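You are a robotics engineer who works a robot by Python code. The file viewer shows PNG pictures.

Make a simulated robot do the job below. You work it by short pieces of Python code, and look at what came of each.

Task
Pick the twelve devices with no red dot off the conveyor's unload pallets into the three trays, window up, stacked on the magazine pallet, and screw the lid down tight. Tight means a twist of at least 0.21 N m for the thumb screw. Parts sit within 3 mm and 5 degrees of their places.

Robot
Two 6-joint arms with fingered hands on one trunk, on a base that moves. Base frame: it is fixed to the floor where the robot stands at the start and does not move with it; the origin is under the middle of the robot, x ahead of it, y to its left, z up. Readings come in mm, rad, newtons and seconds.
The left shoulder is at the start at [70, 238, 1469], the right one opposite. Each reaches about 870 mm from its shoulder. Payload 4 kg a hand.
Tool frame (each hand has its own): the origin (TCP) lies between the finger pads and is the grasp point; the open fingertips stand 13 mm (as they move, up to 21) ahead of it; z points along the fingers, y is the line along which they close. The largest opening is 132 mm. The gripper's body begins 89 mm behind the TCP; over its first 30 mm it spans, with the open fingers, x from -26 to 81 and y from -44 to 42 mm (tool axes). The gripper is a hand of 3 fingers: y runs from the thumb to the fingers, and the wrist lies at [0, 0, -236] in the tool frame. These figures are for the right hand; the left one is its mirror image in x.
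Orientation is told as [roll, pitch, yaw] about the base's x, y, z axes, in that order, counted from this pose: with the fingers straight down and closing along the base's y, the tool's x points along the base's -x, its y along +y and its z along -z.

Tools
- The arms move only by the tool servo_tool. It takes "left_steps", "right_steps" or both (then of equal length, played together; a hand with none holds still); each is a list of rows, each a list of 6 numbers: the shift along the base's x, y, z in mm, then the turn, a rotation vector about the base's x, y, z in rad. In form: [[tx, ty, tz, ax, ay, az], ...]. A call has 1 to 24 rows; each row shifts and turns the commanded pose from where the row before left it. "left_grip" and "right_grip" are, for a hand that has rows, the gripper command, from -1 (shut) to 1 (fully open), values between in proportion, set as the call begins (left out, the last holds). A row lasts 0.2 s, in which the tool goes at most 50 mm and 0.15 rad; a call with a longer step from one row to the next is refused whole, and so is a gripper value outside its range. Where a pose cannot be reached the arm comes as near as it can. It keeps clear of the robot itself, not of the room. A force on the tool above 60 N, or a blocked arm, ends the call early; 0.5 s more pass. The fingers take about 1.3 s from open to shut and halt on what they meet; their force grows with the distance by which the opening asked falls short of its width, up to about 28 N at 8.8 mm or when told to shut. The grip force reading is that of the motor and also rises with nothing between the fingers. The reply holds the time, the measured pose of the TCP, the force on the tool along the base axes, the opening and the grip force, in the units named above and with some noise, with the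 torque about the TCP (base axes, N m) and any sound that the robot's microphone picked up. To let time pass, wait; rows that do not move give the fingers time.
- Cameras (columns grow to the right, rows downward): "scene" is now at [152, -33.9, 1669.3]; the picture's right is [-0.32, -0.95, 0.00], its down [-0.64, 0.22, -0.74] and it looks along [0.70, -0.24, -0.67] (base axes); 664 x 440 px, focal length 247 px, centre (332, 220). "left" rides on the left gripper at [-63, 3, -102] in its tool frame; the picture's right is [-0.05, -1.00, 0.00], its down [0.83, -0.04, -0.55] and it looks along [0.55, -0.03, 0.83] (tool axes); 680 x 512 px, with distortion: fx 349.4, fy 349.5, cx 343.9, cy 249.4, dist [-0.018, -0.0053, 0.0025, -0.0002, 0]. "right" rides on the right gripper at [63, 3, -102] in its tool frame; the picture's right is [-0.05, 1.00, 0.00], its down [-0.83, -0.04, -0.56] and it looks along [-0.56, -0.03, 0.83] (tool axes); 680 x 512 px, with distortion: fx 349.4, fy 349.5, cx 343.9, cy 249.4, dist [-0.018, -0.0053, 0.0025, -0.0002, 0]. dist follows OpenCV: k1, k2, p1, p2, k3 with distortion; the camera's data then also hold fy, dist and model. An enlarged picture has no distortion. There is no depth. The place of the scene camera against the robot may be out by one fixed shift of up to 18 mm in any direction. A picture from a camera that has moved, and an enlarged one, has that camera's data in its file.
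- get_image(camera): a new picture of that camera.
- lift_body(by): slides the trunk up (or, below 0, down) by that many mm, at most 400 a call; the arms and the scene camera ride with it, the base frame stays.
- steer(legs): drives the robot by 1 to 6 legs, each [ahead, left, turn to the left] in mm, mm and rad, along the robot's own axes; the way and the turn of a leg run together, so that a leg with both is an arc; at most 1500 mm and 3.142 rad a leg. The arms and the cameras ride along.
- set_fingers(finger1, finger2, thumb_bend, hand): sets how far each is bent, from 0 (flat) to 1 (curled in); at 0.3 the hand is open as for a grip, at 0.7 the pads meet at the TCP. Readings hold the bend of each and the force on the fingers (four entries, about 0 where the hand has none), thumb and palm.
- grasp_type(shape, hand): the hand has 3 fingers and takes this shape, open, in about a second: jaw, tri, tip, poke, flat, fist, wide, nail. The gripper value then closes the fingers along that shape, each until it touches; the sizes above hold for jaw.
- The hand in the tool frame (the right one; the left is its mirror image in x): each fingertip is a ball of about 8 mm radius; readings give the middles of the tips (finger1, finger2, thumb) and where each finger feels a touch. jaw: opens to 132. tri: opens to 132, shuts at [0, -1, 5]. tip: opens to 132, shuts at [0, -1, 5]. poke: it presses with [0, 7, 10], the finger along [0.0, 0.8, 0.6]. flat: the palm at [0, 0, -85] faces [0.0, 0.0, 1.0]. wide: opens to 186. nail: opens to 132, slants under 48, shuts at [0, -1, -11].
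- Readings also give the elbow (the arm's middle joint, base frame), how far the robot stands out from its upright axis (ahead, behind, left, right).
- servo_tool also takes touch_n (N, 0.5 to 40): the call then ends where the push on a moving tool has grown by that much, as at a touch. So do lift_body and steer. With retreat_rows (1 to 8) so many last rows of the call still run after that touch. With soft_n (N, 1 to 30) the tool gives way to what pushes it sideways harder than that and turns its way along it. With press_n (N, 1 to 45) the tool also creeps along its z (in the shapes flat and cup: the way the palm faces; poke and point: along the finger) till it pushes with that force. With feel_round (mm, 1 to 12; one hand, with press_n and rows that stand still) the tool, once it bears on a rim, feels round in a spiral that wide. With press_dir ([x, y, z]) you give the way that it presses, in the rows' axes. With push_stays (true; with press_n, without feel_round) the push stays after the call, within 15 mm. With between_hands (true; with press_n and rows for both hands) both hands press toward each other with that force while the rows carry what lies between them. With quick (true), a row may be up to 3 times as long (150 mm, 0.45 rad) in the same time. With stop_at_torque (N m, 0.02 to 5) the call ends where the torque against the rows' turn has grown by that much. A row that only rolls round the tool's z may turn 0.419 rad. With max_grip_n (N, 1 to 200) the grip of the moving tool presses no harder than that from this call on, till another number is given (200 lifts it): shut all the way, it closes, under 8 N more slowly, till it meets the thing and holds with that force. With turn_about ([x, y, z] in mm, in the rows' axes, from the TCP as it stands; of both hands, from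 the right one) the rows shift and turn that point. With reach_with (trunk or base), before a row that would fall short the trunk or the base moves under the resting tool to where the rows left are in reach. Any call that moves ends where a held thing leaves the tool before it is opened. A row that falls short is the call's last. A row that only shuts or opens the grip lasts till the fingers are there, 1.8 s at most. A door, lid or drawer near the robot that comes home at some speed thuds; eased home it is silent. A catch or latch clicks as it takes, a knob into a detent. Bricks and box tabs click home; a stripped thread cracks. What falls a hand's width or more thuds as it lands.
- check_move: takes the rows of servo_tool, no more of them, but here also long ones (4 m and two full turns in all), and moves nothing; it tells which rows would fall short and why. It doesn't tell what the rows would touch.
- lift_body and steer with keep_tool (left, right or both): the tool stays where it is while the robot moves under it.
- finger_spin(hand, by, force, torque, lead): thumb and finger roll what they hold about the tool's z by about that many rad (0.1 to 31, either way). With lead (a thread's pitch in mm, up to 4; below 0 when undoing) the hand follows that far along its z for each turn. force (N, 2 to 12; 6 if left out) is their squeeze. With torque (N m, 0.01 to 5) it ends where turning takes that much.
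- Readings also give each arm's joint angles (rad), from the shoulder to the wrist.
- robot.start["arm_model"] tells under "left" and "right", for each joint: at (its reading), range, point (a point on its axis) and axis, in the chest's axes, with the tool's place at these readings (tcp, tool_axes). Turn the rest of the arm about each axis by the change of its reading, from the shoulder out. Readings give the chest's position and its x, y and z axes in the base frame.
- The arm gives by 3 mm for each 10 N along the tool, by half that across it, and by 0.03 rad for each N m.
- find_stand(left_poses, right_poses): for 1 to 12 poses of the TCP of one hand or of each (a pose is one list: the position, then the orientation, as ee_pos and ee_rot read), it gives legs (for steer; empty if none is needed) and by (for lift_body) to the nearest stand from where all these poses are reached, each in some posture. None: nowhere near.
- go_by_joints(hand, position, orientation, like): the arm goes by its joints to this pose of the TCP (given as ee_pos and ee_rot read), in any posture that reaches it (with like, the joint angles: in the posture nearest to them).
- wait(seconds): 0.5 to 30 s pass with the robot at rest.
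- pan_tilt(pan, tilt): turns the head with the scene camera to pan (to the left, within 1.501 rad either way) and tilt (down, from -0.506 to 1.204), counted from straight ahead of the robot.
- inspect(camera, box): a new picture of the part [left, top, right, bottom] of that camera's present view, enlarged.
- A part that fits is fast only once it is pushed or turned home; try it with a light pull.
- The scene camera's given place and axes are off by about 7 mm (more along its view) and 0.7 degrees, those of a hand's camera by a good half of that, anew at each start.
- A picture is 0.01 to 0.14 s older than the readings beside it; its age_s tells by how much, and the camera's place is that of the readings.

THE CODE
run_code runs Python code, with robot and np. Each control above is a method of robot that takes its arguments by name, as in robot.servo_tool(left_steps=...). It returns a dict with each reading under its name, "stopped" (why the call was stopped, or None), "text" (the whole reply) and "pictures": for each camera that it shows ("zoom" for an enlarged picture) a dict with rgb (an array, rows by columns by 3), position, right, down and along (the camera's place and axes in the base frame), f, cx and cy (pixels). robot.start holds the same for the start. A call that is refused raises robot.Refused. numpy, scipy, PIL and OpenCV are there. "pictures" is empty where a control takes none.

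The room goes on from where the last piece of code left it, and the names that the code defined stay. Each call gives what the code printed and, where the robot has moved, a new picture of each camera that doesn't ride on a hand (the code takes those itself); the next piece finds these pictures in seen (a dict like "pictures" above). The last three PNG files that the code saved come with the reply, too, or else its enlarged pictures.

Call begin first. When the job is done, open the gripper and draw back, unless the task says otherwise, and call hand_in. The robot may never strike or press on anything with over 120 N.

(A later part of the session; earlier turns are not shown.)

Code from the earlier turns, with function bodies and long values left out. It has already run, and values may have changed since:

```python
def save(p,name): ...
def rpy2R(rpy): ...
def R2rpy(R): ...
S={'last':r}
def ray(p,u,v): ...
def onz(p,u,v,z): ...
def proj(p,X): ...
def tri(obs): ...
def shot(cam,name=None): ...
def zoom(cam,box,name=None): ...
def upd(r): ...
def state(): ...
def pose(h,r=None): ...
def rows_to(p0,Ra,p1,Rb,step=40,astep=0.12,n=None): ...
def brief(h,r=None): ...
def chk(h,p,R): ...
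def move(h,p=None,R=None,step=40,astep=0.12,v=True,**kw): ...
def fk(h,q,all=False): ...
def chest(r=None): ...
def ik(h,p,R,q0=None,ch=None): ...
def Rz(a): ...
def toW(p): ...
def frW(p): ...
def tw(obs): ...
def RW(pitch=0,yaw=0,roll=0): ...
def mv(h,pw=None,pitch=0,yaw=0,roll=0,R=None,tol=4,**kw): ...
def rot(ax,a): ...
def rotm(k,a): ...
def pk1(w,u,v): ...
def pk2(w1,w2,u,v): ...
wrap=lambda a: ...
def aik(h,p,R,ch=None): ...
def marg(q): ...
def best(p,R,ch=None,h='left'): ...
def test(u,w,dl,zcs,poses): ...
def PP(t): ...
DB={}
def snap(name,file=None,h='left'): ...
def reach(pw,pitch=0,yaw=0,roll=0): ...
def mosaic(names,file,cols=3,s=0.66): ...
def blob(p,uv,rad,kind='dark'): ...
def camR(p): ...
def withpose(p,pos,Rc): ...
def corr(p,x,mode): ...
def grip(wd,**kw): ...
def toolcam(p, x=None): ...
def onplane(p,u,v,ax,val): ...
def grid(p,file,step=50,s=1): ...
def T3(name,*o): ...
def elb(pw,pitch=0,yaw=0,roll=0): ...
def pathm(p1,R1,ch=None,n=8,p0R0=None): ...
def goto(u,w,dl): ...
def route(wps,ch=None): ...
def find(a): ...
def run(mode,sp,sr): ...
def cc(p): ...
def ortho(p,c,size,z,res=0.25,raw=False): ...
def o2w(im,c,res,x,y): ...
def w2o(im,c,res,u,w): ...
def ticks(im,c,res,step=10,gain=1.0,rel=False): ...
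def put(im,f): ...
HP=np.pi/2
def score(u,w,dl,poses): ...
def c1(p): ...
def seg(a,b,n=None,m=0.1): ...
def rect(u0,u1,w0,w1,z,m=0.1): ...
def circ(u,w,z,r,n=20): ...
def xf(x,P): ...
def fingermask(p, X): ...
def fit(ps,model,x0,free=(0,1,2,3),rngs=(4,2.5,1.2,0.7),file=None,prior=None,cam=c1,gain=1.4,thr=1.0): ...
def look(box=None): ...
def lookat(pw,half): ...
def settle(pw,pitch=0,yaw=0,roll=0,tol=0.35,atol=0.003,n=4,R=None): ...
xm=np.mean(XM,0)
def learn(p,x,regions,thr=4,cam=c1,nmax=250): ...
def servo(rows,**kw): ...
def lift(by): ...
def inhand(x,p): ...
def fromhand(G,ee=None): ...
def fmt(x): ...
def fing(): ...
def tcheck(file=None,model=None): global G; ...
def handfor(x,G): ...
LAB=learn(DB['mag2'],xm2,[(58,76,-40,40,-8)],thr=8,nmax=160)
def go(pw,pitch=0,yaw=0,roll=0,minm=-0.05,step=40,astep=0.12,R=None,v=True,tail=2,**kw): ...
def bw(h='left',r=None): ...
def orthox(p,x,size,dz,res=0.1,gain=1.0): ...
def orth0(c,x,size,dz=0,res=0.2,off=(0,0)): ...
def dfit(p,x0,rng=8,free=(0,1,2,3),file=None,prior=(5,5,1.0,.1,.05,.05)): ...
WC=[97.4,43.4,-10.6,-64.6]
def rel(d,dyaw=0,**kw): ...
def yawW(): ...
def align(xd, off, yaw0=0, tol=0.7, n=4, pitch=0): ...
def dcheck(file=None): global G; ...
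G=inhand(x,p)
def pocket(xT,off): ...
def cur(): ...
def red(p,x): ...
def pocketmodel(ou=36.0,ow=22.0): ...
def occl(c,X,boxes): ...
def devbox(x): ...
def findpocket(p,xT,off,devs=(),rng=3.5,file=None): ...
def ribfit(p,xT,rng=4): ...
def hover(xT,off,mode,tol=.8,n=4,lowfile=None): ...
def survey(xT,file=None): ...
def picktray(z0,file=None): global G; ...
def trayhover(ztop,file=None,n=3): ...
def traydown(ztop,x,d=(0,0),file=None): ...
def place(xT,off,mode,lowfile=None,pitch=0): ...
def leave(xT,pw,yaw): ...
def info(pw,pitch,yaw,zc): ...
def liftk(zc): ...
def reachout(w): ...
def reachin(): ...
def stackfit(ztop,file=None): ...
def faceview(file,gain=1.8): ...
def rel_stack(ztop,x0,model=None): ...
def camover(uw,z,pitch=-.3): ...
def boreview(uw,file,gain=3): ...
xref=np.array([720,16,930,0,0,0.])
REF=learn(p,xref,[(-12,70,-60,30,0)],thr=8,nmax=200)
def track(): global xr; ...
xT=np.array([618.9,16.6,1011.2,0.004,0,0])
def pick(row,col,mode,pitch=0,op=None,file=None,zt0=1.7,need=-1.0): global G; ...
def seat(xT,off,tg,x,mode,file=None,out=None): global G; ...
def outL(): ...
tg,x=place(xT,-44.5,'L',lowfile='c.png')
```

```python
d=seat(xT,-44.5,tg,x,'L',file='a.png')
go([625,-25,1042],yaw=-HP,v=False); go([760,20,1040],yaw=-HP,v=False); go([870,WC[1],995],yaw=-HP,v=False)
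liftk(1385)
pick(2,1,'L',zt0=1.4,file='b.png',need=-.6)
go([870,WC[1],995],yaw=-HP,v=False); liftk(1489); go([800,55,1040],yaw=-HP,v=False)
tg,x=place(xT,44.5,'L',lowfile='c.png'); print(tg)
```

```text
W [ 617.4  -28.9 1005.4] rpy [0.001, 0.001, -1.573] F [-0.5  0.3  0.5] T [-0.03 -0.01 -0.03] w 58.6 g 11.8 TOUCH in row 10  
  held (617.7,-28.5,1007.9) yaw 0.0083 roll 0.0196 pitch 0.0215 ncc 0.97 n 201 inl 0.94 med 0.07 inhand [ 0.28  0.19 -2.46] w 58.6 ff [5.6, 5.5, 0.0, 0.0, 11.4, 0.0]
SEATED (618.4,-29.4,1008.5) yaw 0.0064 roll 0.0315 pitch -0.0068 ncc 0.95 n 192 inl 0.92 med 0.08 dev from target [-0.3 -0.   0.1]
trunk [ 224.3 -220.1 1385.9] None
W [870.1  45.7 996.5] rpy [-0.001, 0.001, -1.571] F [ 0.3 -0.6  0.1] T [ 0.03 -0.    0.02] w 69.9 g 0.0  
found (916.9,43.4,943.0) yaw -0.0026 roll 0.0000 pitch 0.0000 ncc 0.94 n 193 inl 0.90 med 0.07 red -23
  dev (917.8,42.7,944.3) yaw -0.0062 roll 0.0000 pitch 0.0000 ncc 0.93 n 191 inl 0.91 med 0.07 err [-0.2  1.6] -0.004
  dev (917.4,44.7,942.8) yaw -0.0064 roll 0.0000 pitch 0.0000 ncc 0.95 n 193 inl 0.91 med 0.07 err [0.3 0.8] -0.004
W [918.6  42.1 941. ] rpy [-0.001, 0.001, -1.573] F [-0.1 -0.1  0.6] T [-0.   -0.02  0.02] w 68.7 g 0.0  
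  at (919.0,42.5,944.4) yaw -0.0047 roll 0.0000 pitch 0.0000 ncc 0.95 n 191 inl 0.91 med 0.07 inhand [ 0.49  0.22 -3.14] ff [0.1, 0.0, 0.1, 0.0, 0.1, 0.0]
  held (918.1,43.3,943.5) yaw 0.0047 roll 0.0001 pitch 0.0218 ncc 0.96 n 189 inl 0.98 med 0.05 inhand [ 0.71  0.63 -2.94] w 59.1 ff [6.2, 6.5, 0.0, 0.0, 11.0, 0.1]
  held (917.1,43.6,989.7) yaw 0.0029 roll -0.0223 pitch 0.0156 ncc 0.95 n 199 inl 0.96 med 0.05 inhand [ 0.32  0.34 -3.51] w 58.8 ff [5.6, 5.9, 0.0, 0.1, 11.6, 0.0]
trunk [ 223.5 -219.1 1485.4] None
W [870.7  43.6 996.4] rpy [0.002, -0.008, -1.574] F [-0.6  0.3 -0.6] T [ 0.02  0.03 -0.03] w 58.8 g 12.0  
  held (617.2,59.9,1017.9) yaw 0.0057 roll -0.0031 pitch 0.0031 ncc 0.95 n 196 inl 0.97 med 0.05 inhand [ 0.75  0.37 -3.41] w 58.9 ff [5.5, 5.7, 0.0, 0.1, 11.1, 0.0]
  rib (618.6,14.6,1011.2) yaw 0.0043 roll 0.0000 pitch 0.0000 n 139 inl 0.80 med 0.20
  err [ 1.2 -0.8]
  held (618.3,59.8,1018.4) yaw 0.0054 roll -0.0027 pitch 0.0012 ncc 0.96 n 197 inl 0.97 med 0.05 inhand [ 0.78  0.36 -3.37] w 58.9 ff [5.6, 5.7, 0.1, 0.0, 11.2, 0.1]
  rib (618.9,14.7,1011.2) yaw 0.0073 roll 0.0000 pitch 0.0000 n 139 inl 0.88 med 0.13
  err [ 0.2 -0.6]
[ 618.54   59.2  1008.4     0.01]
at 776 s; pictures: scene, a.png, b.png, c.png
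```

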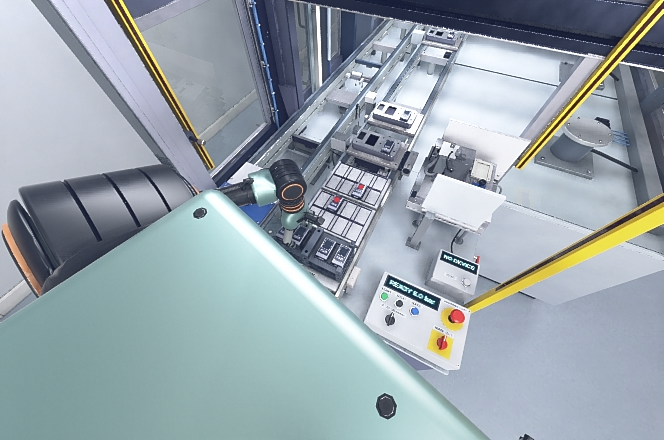

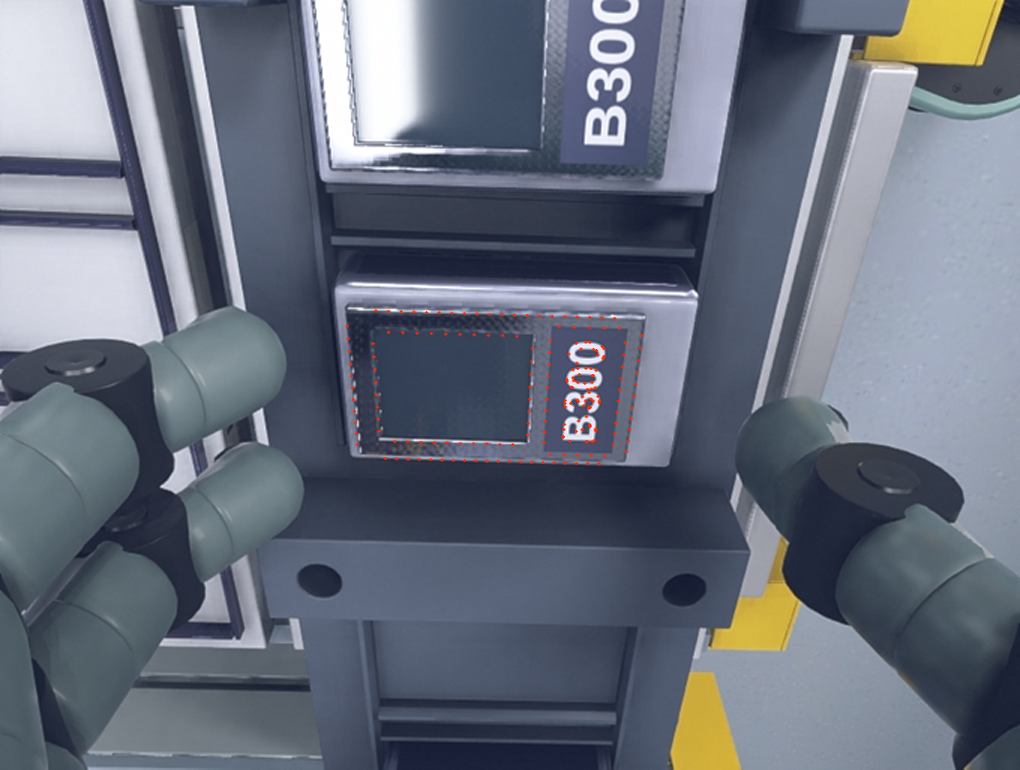

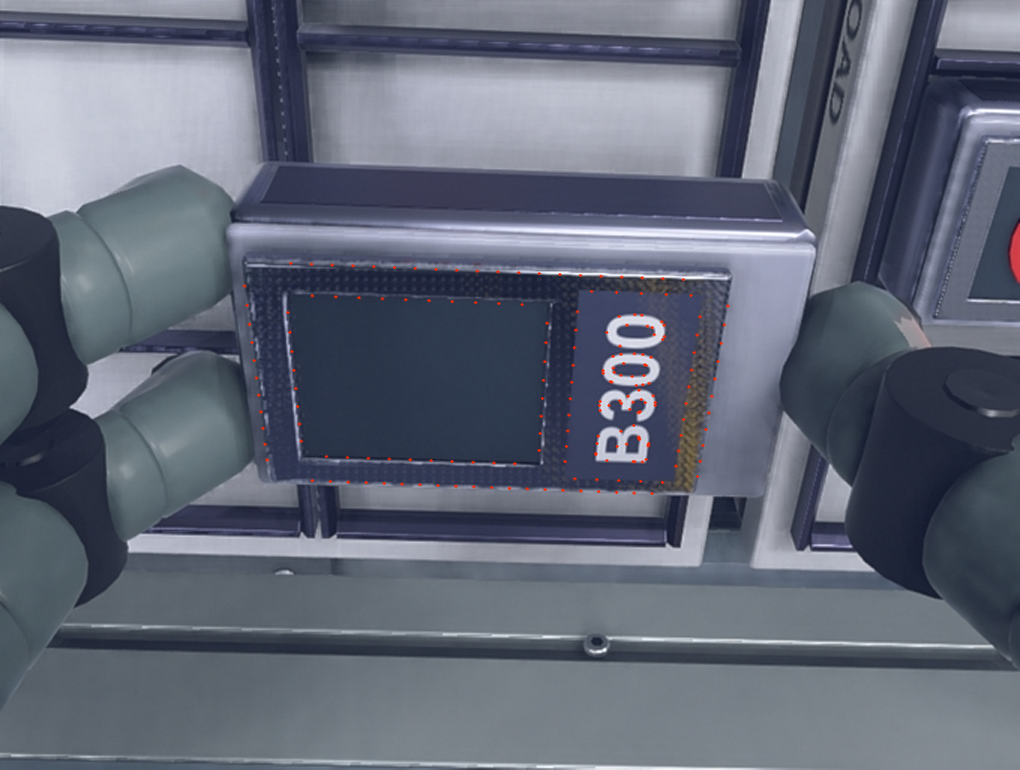

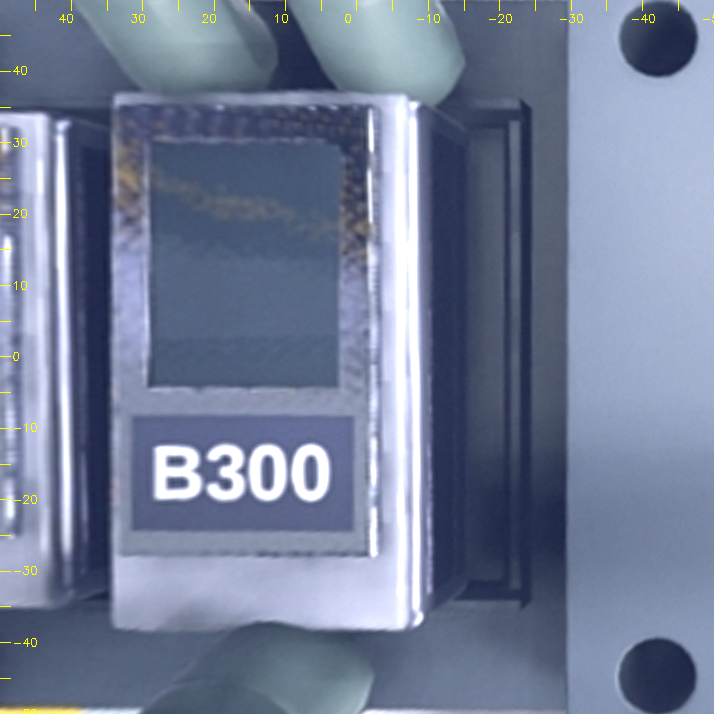

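```python
rel([.3,-.7,0],v=False); x,p=dcheck()
d=seat(xT,44.5,tg,x,'L')
go([630,40,1048],yaw=-HP,v=False); go([660,16,1065],yaw=-.8,pitch=-.15,v=False); grip(132); go([650,16,1080],pitch=-.3,v=False); state()
survey(xT,'a.png')
sc=shot('scene'); uv=proj(sc,frW([618,16,995]))[0]; zoom('scene',[uv[0]-52,uv[1]-36,uv[0]+52,uv[1]+36],'b.png')
camover([656.7,16.3],1045); boreview([656.7,16.3],'c.png')
```

```text
held (617.9,59.5,1016.8) yaw 0.0053 roll -0.0023 pitch 0.0018 ncc 0.96 n 197 inl 0.98 med 0.05 inhand [ 0.78  0.36 -3.36] w 58.9 ff [5.5, 5.7, 0.1, 0.0, 11.2, 0.1]
W [ 618.5   59.2 1006.4] rpy [0.0, 0.002, -1.571] F [-0.4 -0.8  0.5] T [ 0.05 -0.01 -0.03] w 58.9 g 12.5 TOUCH in row 11  
  held (618.7,59.9,1009.9) yaw 0.0068 roll 0.0028 pitch 0.0024 ncc 0.94 n 197 inl 0.98 med 0.06 inhand [ 0.75  0.28 -3.52] w 58.9 ff [5.7, 6.0, 0.0, 0.1, 11.7, 0.1]
SEATED (618.4,60.1,1008.1) yaw 0.0100 roll -0.0002 pitch 0.0269 ncc 0.95 n 189 inl 0.93 med 0.07 dev from target [-0.1  0.9 -0.3]
rib (618.1,15.2,1011.0) yaw 0.0038 roll 0.0000 pitch 0.0000 n 135 inl 0.94 med 0.12
95.2 rel [-0.3 -0.8  1.1] (617.4,109.6,1008.9) yaw -0.0001 roll 0.0258 pitch 0.0092 ncc 0.95 n 158 inl 0.96 med 0.05
44.5 rel [0.3 0.1 1.2] (618.2,59.8,1008.9) yaw 0.0006 roll 0.0040 pitch 0.0013 ncc 0.95 n 200 inl 0.91 med 0.05
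-44.5 rel [-0.4  0.5  1.2] (617.8,-28.8,1009.0) yaw -0.0040 roll 0.0070 pitch -0.0048 ncc 0.95 n 204 inl 1.00 med 0.05
-95.2 rel [0.1 0.2 1. ] (618.5,-79.8,1008.8) yaw 0.0097 roll 0.0114 pitch 0.0043 ncc 0.90 n 178 inl 0.96 med 0.05
cam [ 656.1   16.4 1156.1] mag [619.   16.5] n 152 inl 0.88 med 0.13
at 791 s; pictures: scene, a.png, b.png, c.png
```

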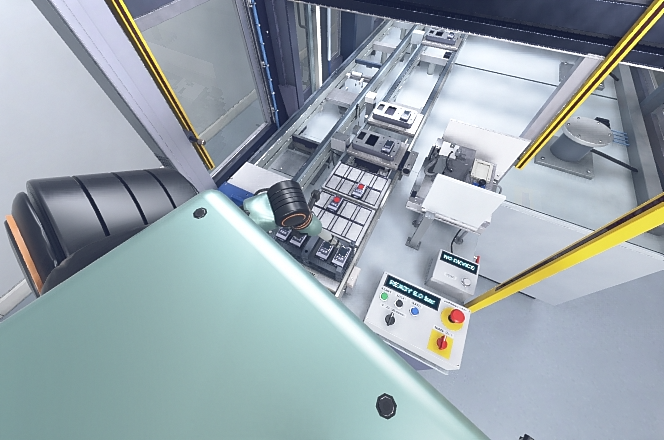

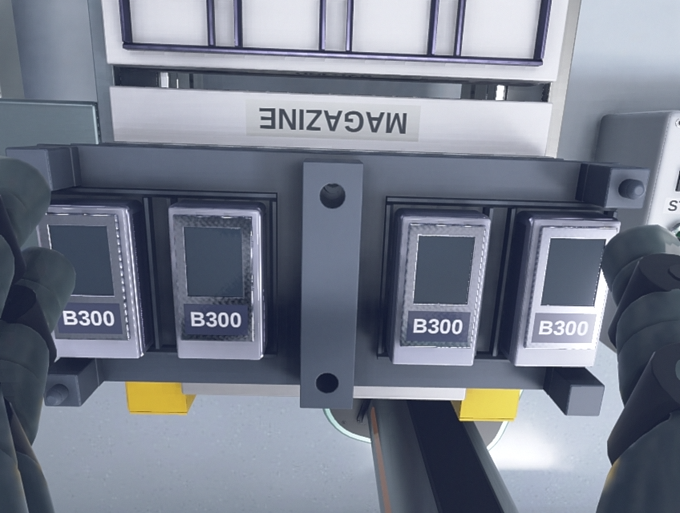

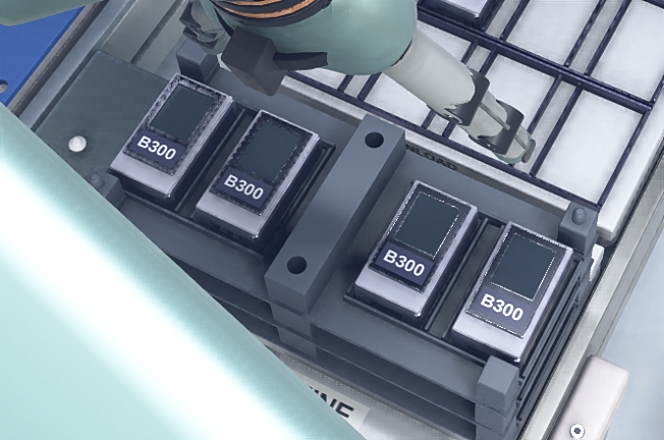

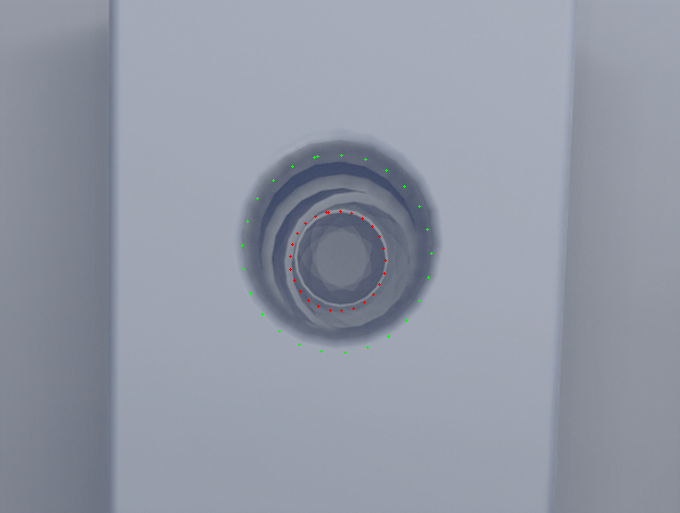

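```python
go([660,16,1055],v=False); go([720,60,1055],v=False); go([790,200,1050],v=False); go([790,280,1030],v=False); state()
pa=look(); DB['L1']=pa; za=lookat([640,330,970],150); DB['L1z']=za; save(za,'a.png')
go([770,358,1000],v=False); state(); pb=look(); DB['L2']=pb; zb=lookat([620,330,970],150); DB['L2z']=zb; save(zb,'b.png'); save(pb,'c.png')
```

```text
at 798 s; pictures: scene, a.png, b.png, c.png
```

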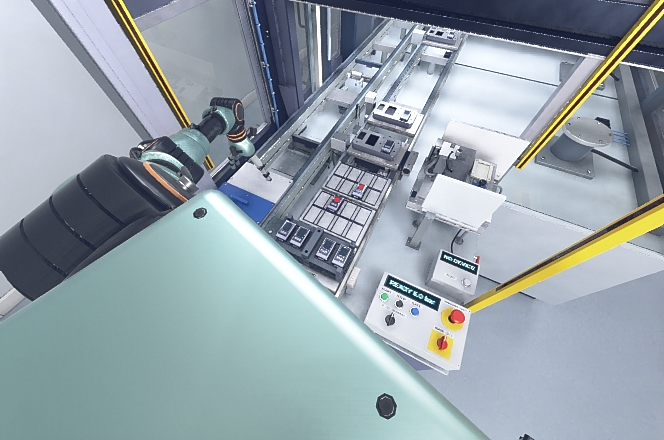

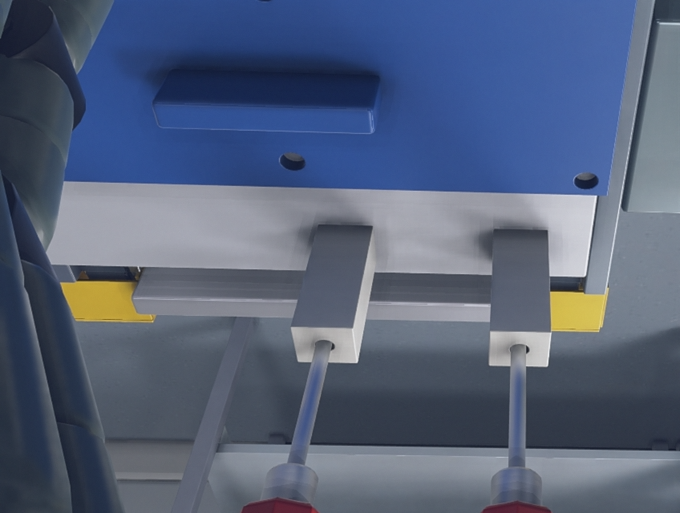

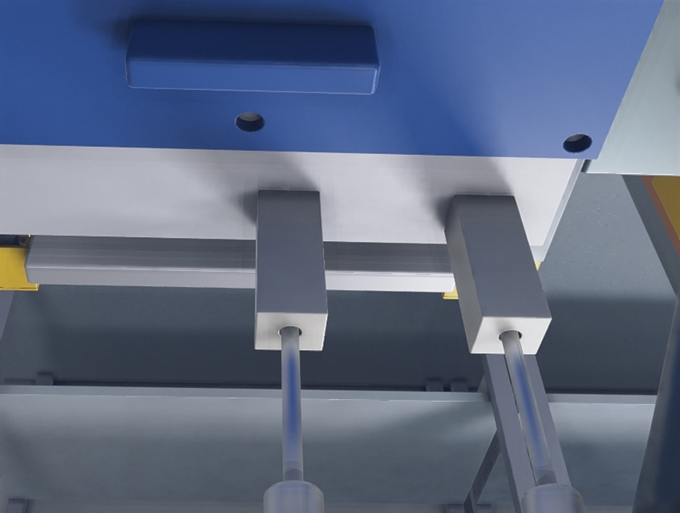

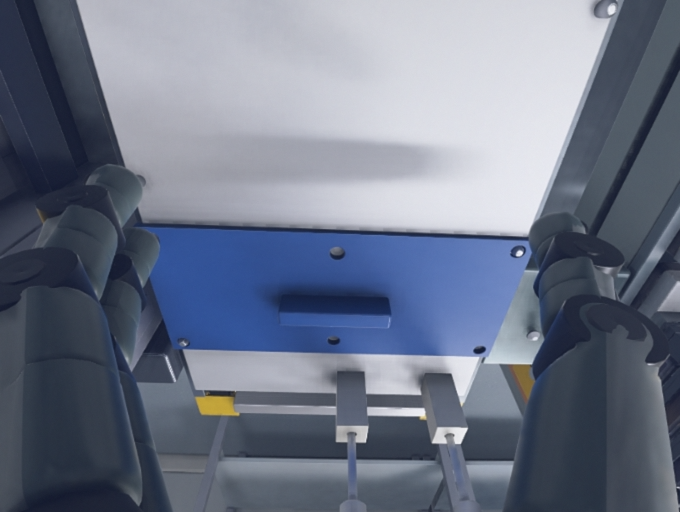

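```python
zk=lookat([587,310,1010],110); DB['L2k']=zk; save(zk,'a.png')
A,B=cc(DB['L1z']),cc(DB['L2z'])
T3('lid hole near',(A,292,161),(B,249,122)); T3('lid hole NR',(A,586,181),(B,577,143)); T3('lid corner NR',(A,608,196),(B,597,160))
T3('handle NL',(A,159,128),(B,130,87)); T3('handle NR',(A,374,133),(B,374,94)); T3('handle FR top',(A,375,109),(B,379,66)); T3('handle FR bot',(A,380,74),(B,373,27)); T3('handle FL bot',(A,170,69),(B,131,20))
T3('blk1 NL',(A,297,362),(B,254,349)); T3('blk1 NR',(A,358,363),(B,322,351)); T3('blk1 FL',(A,291,327),(B,255,312));T3('blk1 base FL',(A,318,225),(B,258,190))
T3('blk1 hole',(A,324,346),(B,290,331)); T3('blk2 hole',(A,519,349),(B,510,335)); T3('collar1',(A,297,472),(B,293,490)); T3('collar2',(A,517,475),(B,549,493))
LID=circ(38,0,0,4.5)+circ(-38,0,0,4.5)+[c for su in(1,-1) for sw in(1,-1) for c in circ(su*44,sw*107.5,0,4.5)]+rect(-52,52,-115,115,0)
xl,i=fit([DB['L1'],DB['L2']],LID,[675,357.5,928,.004],cam=cc,rngs=(4,2.5,1.2,.7)); print(fmt(xl),i)
put(orthox(cc(DB['L1']),xl,(120,250),0,res=.2),'b.png')
```

```text
lid hole near [635.2 358.2 926.9] [0.3, 0.3]
lid hole NR [630.1 249.3 927.7] [0.2, 0.2]
lid corner NR [621.9 240.1 927.5] [0.3, 0.3]
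handle NL [668.6 392.2 945.3] [0.1, 0.1]
handle NR [667.9 323.4 944.1] [0.3, 0.3]
handle FR top [676.7 322.9 942. ] [0.2, 0.2]
handle FR bot [679.1 323.3 928.1] [0.6, 0.6]
handle FL bot [676.6 394.2 926. ] [0.4, 0.4]
blk1 NL [573.7 353.8 967.9] [0.2, 0.2]
blk1 NR [573.3 331.5 967.8] [0.4, 0.4]
blk1 FL [592.6 354.1 966.1] [0.3, 0.3]
blk1 base FL [594.5 353.7 922.6] [0.2, 0.2]
blk1 hole [584.7 342.8 967.9] [0.1, 0.1]
blk2 hole [585.7 272.4 968.2] [0.2, 0.2]
collar1 [ 583.3  342.8 1010.2] [0.6, 0.6]
collar2 [ 586.3  273.  1011.2] [0.5, 0.5]
(680.3,357.6,932.7) yaw 0.0036 roll 0.0000 pitch 0.0000 n 517 inl 0.62 med 0.22
at 798 s; pictures: a.png, b.png
```

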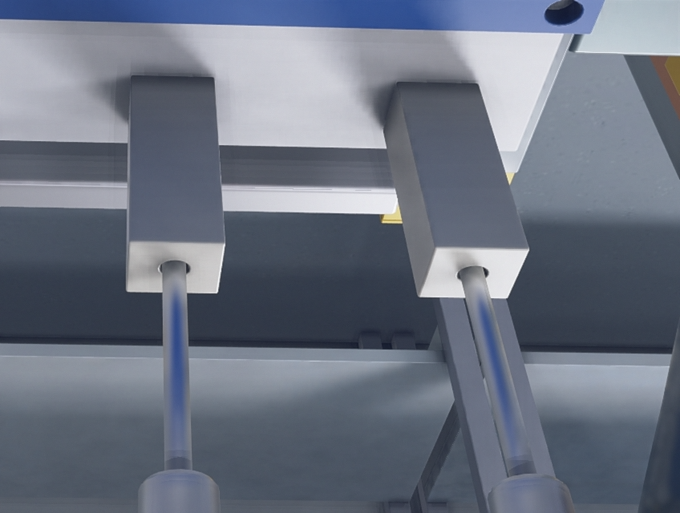

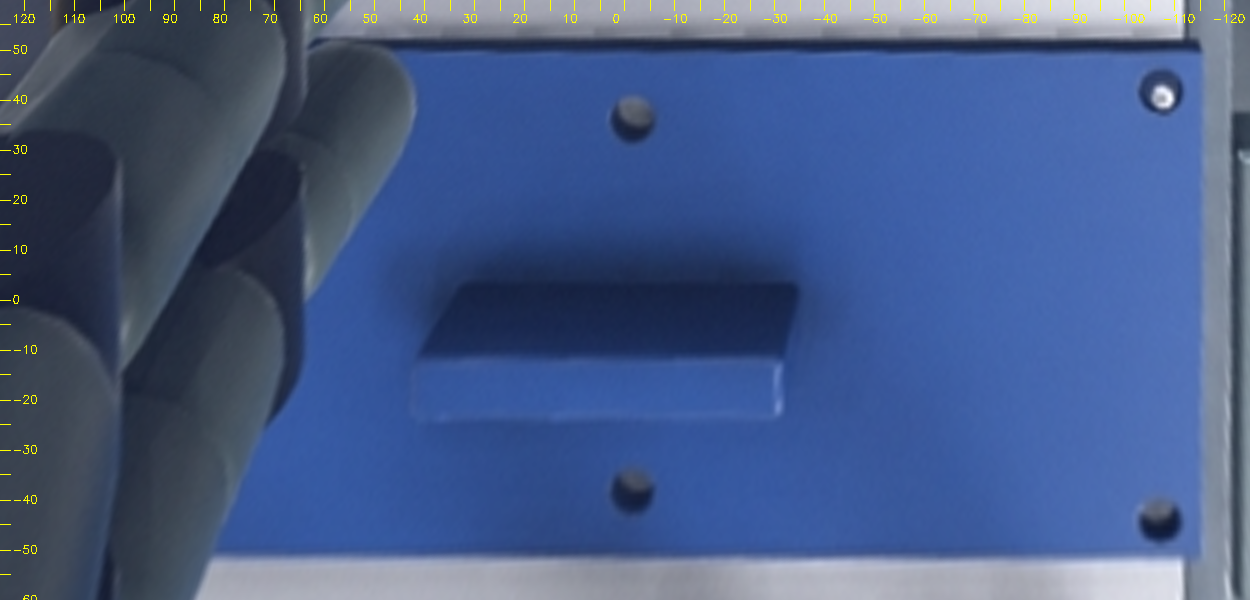

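```python
LID=circ(38,0,0,4.5)+circ(-38,0,0,4.5)+[c for su in(1,-1) for sw in(1,-1) for c in circ(su*44,sw*108.7,0,4.5)]+rect(-52,52,-118,118,0)
xl,i=fit([DB['L1'],DB['L2']],LID,[673.5,358,927.3,.004],free=(0,1,3),cam=cc,rngs=(2,1.2,.7)); print(fmt(xl),i)
xl,i=fit([DB['L1'],DB['L2']],LID,xl,cam=cc,rngs=(1.2,.7)); print(fmt(xl),i)
put(orthox(cc(DB['L1']),xl,(120,250),0,res=.2),'b.png')
for pw in((730,358,990),(690,358,975),(674,358,975),(674,358,960),(674,358,942),(700,358,1000)): print(pw,info(pw,0,-HP,chest()[0][2]))
grip(30,max_grip_n=22); go([745,358,990],yaw=-HP); go([690,358,972],yaw=-HP,step=15,touch_n=5); state(); p=look(); save(p,'a.png')
```

```text
(674.2,358.3,927.3) yaw 0.0030 roll 0.0000 pitch 0.0000 n 602 inl 0.56 med 0.25
(674.1,358.4,927.1) yaw 0.0028 roll 0.0000 pitch 0.0000 n 602 inl 0.57 med 0.24
(730, 358, 990) (0.38, [447.0, 260.0, 1331.0], [1.07, 1.01, -1.27])
(690, 358, 975) (0.28, [418.0, 282.0, 1356.0], [1.17, 1.14, -1.12])
(674, 358, 975) (0.21, [412.0, 292.0, 1378.0], [1.24, 1.2, -1.03])
(674, 358, 960) (0.29, [410.0, 284.0, 1356.0], [1.16, 1.15, -1.06])
(674, 358, 942) (0.36, [411.0, 272.0, 1333.0], [1.09, 1.09, -1.09])
(700, 358, 1000) (0.21, [424.0, 289.0, 1376.0], [1.24, 1.18, -1.13])
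W [746.  356.7 990.4] rpy [0.0, -0.002, -1.571] F [ 0.2 -0.5 -1.2] T [0.02 0.01 0.02] w 30.3 g 0.1  
W [690.3 358.6 972.2] rpy [0.0, -0.002, -1.571] F [ 0.2 -0.1  0.2] T [-0.01  0.02  0.01] w 30.3 g 0.0
at 808 s; pictures: scene, b.png, a.png
```

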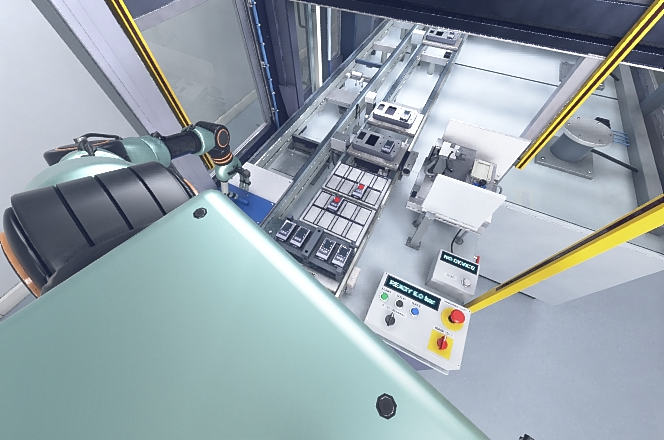

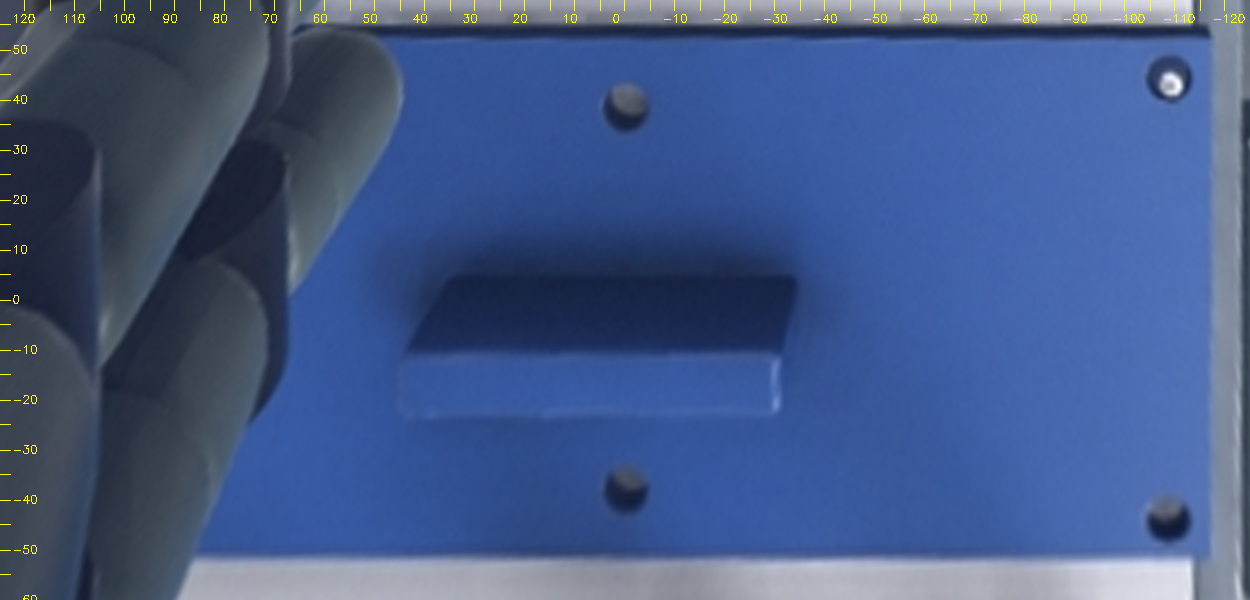

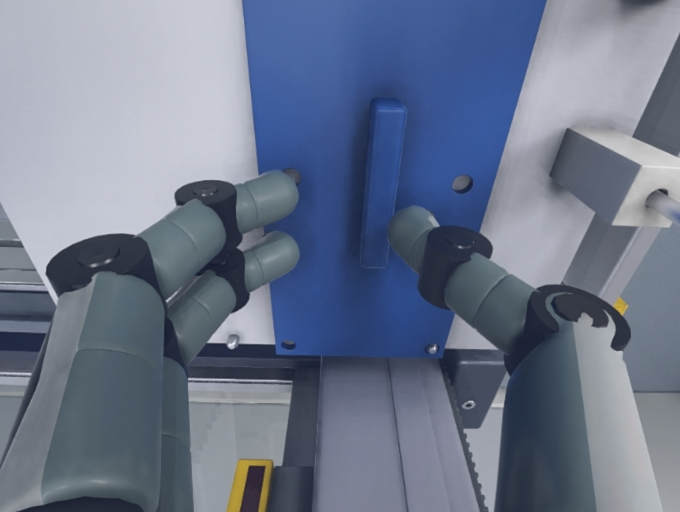

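```python
LIDH=LID+rect(-5.3,5.3,-34.5,34.5,17.5)
xl,i=fit(p,LID,xl,rngs=(3,1.5,.7),prior=(5,5,1,.01,1,1)); print(fmt(xl),i)
go([xl[0]+.5,xl[1],960],yaw=-HP+xl[3],step=8,touch_n=4); state(); p=look(); xl,i=fit(p,LID,xl,rngs=(2.5,1.2,.7),prior=(5,5,1,.01,1,1)); print(fmt(xl),i)
e=xl[:3]+[.3,0,14.5]-cur(); rel([e[0]*.7,e[1]*.7,e[2]],step=2.5,touch_n=3); state(); p=look(); xl,i=fit(p,LID,xl,rngs=(2.5,1.2,.7),prior=(5,5,1,.01,1,1),file='a.png',gain=1.1); G=inhand(xl,p); print(fmt(xl),i,G[0])
assert abs(G[0][0])<2.5 and abs(G[0][1])<2 and G[0][2]<16
grip(0,max_grip_n=22); x,p=tcheck(model=LID); fing()
rel([0,0,12],step=2,touch_n=12); x,p=tcheck(model=LID,file='b.png'); print(S['last']['left_mean force'])
```

```text
(674.7,356.3,927.5) yaw 0.0024 roll 0.0000 pitch 0.0000 n 170 inl 0.88 med 0.07
W [674.2 355.7 959. ] rpy [0.0, -0.002, -1.571] F [ 1.4 -0.2 -0.6] T [0.03 0.01 0.03] w 30.3 g 0.1  
(673.6,356.3,926.8) yaw 0.0023 roll 0.0000 pitch 0.0000 n 163 inl 0.89 med 0.06
W [674.3 356.5 941.8] rpy [0.0, -0.002, -1.571] F [-0.5 -0.6 -0.1] T [0.01 0.   0.  ] w 30.1 g 0.1  
(672.7,357.1,927.9) yaw 0.0023 roll 0.0000 pitch 0.0000 n 166 inl 0.89 med 0.04 [ 0.57 -1.48 14.01]
  held (673.6,357.2,928.2) yaw 0.0014 roll -0.0003 pitch 0.0089 n 167 inl 0.89 med 0.06 inhand [ 0.57 -0.66 13.35] [-0.0057, 0.0083, 1.5724]
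   tips [[-11.5, 11.1, 4.5], [11.8, 11.1, 4.8], [0.6, -12.1, 3.7]] ff [9.6, 9.2, 0.0, 0.0, 19.0, 0.0]
W [676.1 356.2 953.3] rpy [-0.002, -0.002, -1.571] F [ 0.5  0.3 -0.4] T [ 0.03 -0.   -0.02] w 9.2 g 21.7  
  held (675.2,357.0,939.8) yaw 0.0005 roll -0.0045 pitch 0.0236 n 161 inl 0.84 med 0.05 inhand [ 0.83 -0.89 13.44] [-0.0189, 0.015, 1.5715]
[-0.19, 0.34, -1.24]
at 817 s; pictures: scene, a.png, b.png
```

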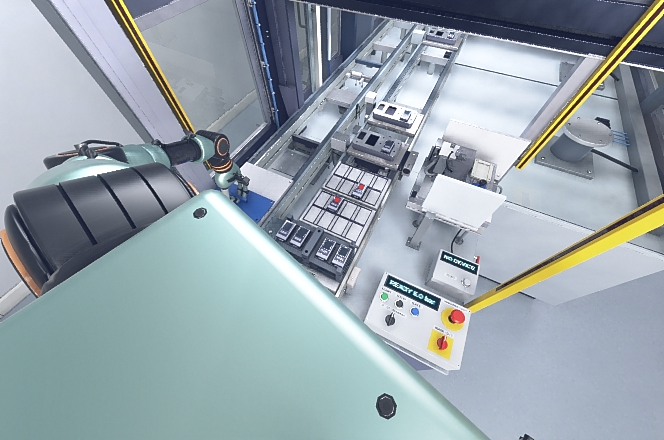

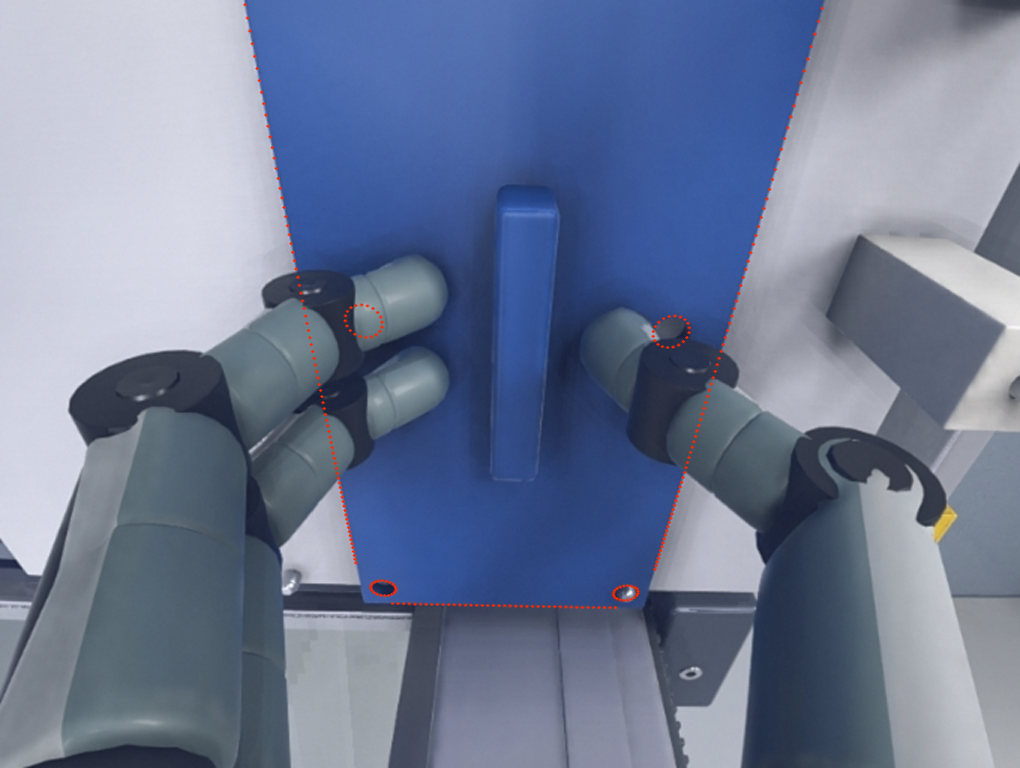

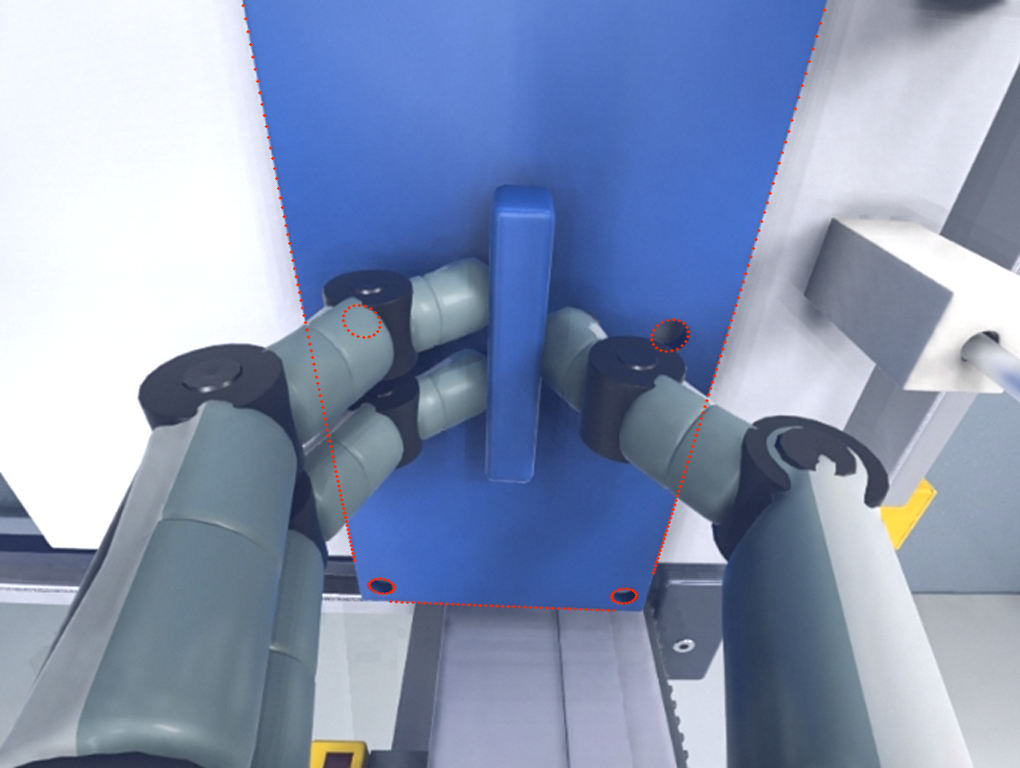

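```python
go([680,356,972],yaw=-HP,step=10,touch_n=8); go([760,330,1005],yaw=-HP,step=20,v=False); tcheck(model=LID)
go([780,200,1055],yaw=-HP,step=25,v=False); go([710,50,1058],yaw=-HP,step=25,v=False); go([619,15,1055],yaw=-HP,step=25); x,p=tcheck(model=LID,file='a.png')
print([info((618,15,z),.0,-HP,chest()[0][2]) for z in(1028,1045,1055)])
```

```text
W [681.3 356.3 972.8] rpy [0.0, -0.002, -1.571] F [ 0.3 -0.  -2. ] T [-0.01  0.02  0.01] w 9.2 g 21.9  
  held (758.6,332.1,991.9) yaw 0.0004 roll -0.0047 pitch 0.0288 n 165 inl 0.88 med 0.05 inhand [ 0.99 -0.82 13.5 ] [-0.0232, 0.0189, 1.5714]
W [ 617.6   14.5 1056.7] rpy [0.001, 0.001, -1.569] F [ 0.2 -0.3 -1.3] T [-0.03 -0.01  0.  ] w 9.3 g 22.0  
  held (616.9,15.3,1043.2) yaw 0.0022 roll -0.0035 pitch 0.0206 n 166 inl 0.93 med 0.06 inhand [ 0.89 -1.02 13.46] [-0.0205, 0.0134, 1.5712]
[(0.22, [350.0, 178.0, 1223.0], [0.59, 2.17, -1.78]), (0.2, [358.0, 189.0, 1230.0], [0.64, 2.21, -1.81]), (0.18, [363.0, 195.0, 1236.0], [0.67, 2.24, -1.82])]
at 827 s; pictures: scene, a.png
```

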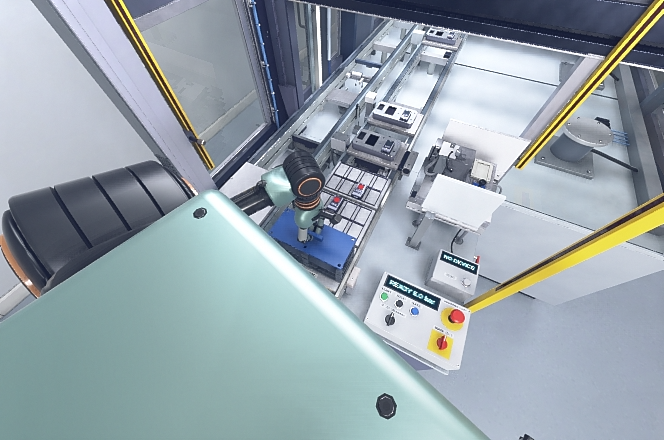

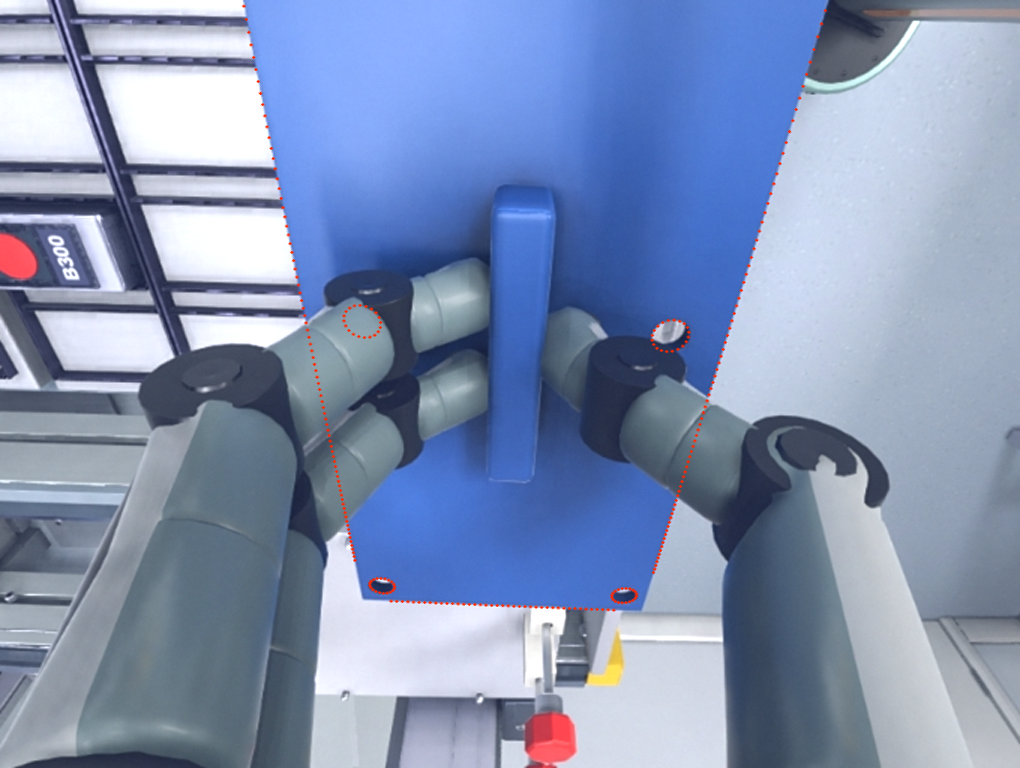

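```python
pw,Re=handfor([618.5,14.9,1027.5,.005],G); go(pw,R=Re,step=8,touch_n=3)
for k in range(3):
    x,p=tcheck(model=LID); xb,i=fit(p,[m for m in REF if m[0][0]>2],xref,free=(0,1),rngs=(1.5,1,.6)); print('  ref',(xb[:2]-xref[:2]).round(1),i)
    e=np.array([618.4,14.8])-x[:2]
    if np.abs(e).max()<.7 or k==2: break
    rel([e[0]*.6,e[1]*.6,0],v=False)
sc=shot('scene'); uv=proj(sc,frW([662,-93,1018]))[0]; zoom('scene',[uv[0]-20,uv[1]-14,uv[0]+20,uv[1]+14],'a.png')
z=lookat([574,123,1020],50); put((255*(np.asarray(z['rgb'])/255.)**.7).astype(np.uint8),'b.png')
```

```text
W [ 618.5   14.6 1041.7] rpy [0.015, 0.011, -1.57] F [-0.1 -0.5 -1.4] T [ 0.01  0.01 -0.01] w 9.3 g 22.2  
  held (618.2,15.2,1029.4) yaw 0.0050 roll -0.0014 pitch 0.0087 n 165 inl 0.90 med 0.07 inhand [ 0.52 -0.45 12.39] [-0.0284, 0.0089, 1.5749]
  ref [-0.2  0.5] n 81 inl 0.62 med 0.18
at 829 s; pictures: scene, a.png, b.png
```

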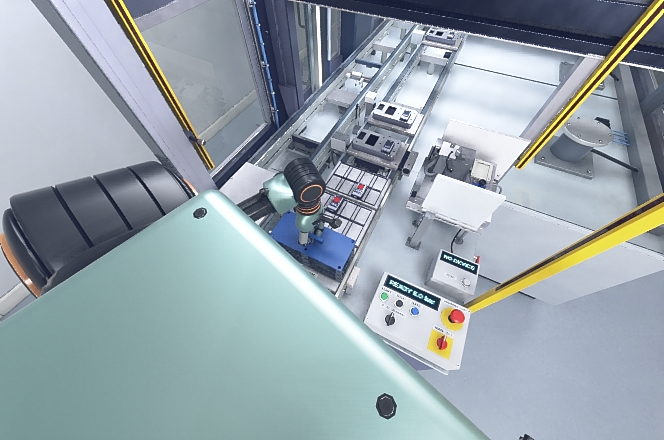

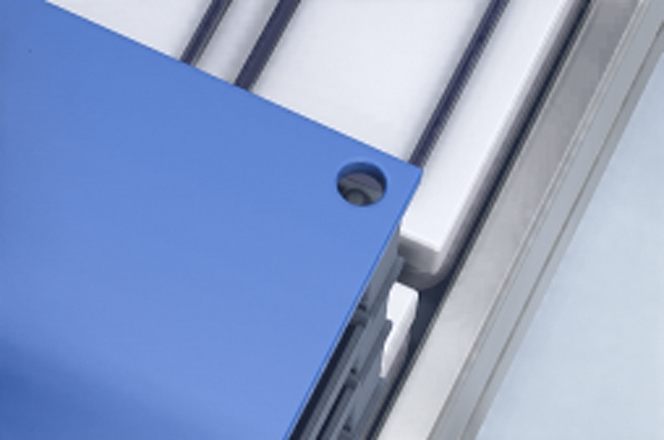

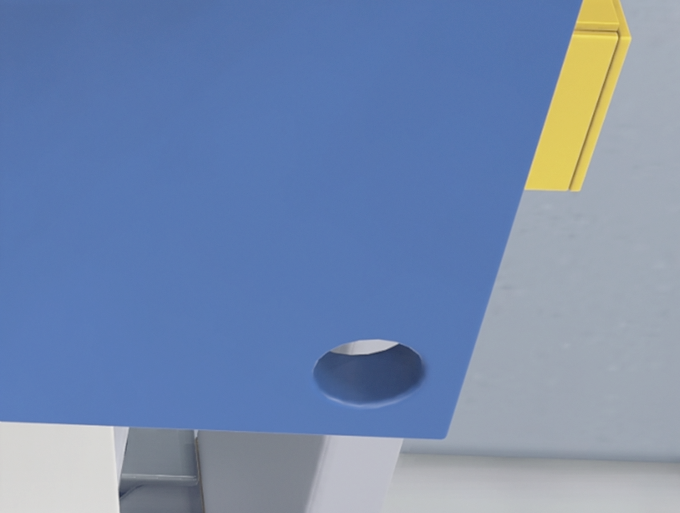

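```python
r=rel([0.2,-.2,-17],step=1.2,touch_n=3.5,tail=1); x,p=tcheck(model=LID)
sc=shot('scene'); uv=proj(sc,frW([662,-93,1012]))[0]; zoom('scene',[uv[0]-20,uv[1]-14,uv[0]+20,uv[1]+14],'a.png')
z=lookat([574,123,1015],50); put((255*(np.asarray(z['rgb'])/255.)**.7).astype(np.uint8),'b.png')
```

```text
W [ 617.9   13.4 1029. ] rpy [0.015, 0.011, -1.57] F [ 0.5 -0.2 -1.2] T [-0.01 -0.02 -0.01] w 9.4 g 21.3 TOUCH in row 13  
  held (617.9,14.3,1017.4) yaw 0.0064 roll -0.0103 pitch 0.0065 n 172 inl 0.88 med 0.09 inhand [ 0.23 -0.25 12.14] [-0.0337, 0.0002, 1.5764]
at 832 s; pictures: scene, a.png, b.png
```

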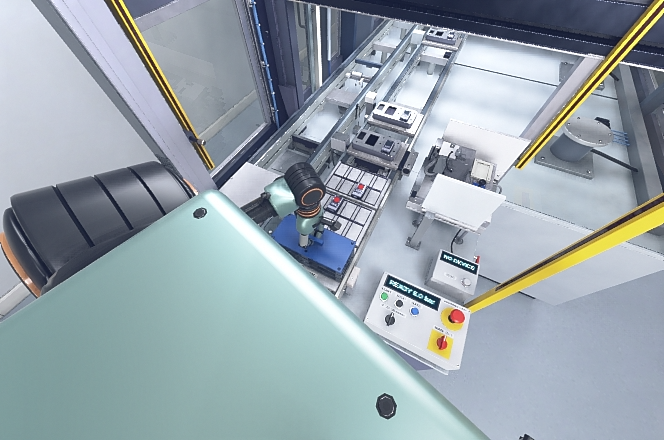

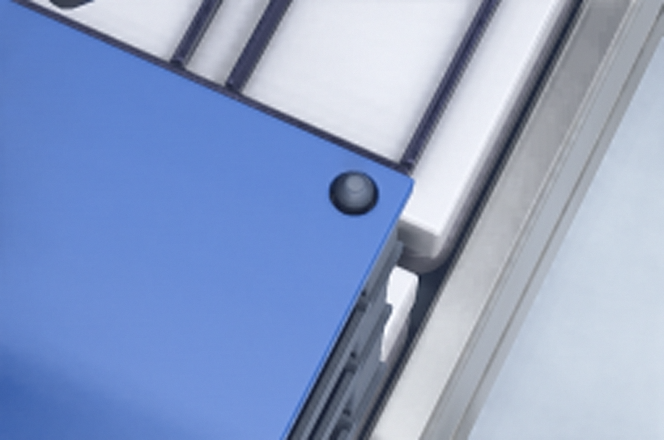

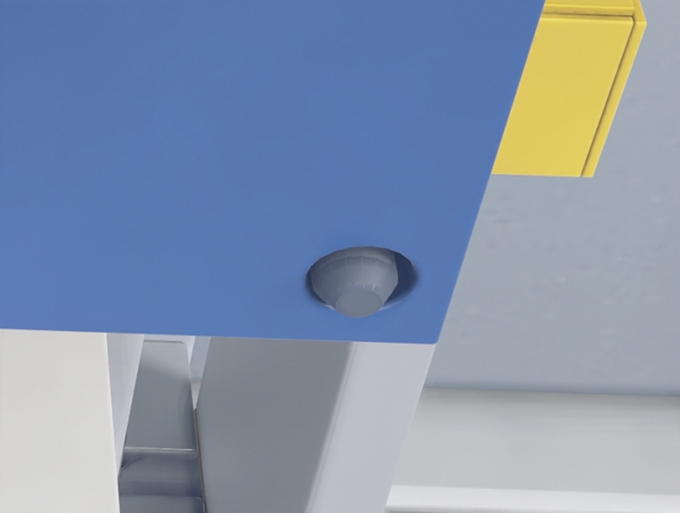

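```python
for k in range(3):
    rel([0,0.2,-1],step=1,tail=3,v=False); F=toW(S['last']['left_mean force']); print(cur().round(1),F.round(1))
    if F[2]>1: break
for f in(12,6,2): grip(0,max_grip_n=f); print(S['last']['left_width'],S['last']['left_grip_force'])
grip(30,max_grip_n=12); rel([0,0,32],step=6,v=False)
go([635,16,1064],yaw=-.8,pitch=-.15,v=False); grip(100); camover([656.7,16.3],1060); boreview([656.7,16.3],'a.png')
p=look(); xb,i=fit(p,LAB,np.r_[xm[:3],.0025,0,0],free=(0,1),rngs=(2,1.2,.6)); x,i2=fit(p,LID,[618.5,16,1015.5,.004],free=range(6),rngs=(3,1.5,.7),file='b.png',gain=1); print(fmt(x),i2,'rel',(x[:3]-xb[:3]).round(1))
```

```text
[ 617.4   14.3 1029.5] [0.2 0.7 1.9]
9.3 13.7
9.2 6.9
8.7 2.1
cam [ 654.9   16.1 1174.5] mag [617.6  15.9] n 149 inl 0.81 med 0.14
(617.3,15.3,1015.7) yaw 0.0046 roll -0.0024 pitch 0.0108 n 286 inl 0.81 med 0.15 rel [-0.3 -0.6 82.8]
at 849 s; pictures: scene, a.png, b.png
```

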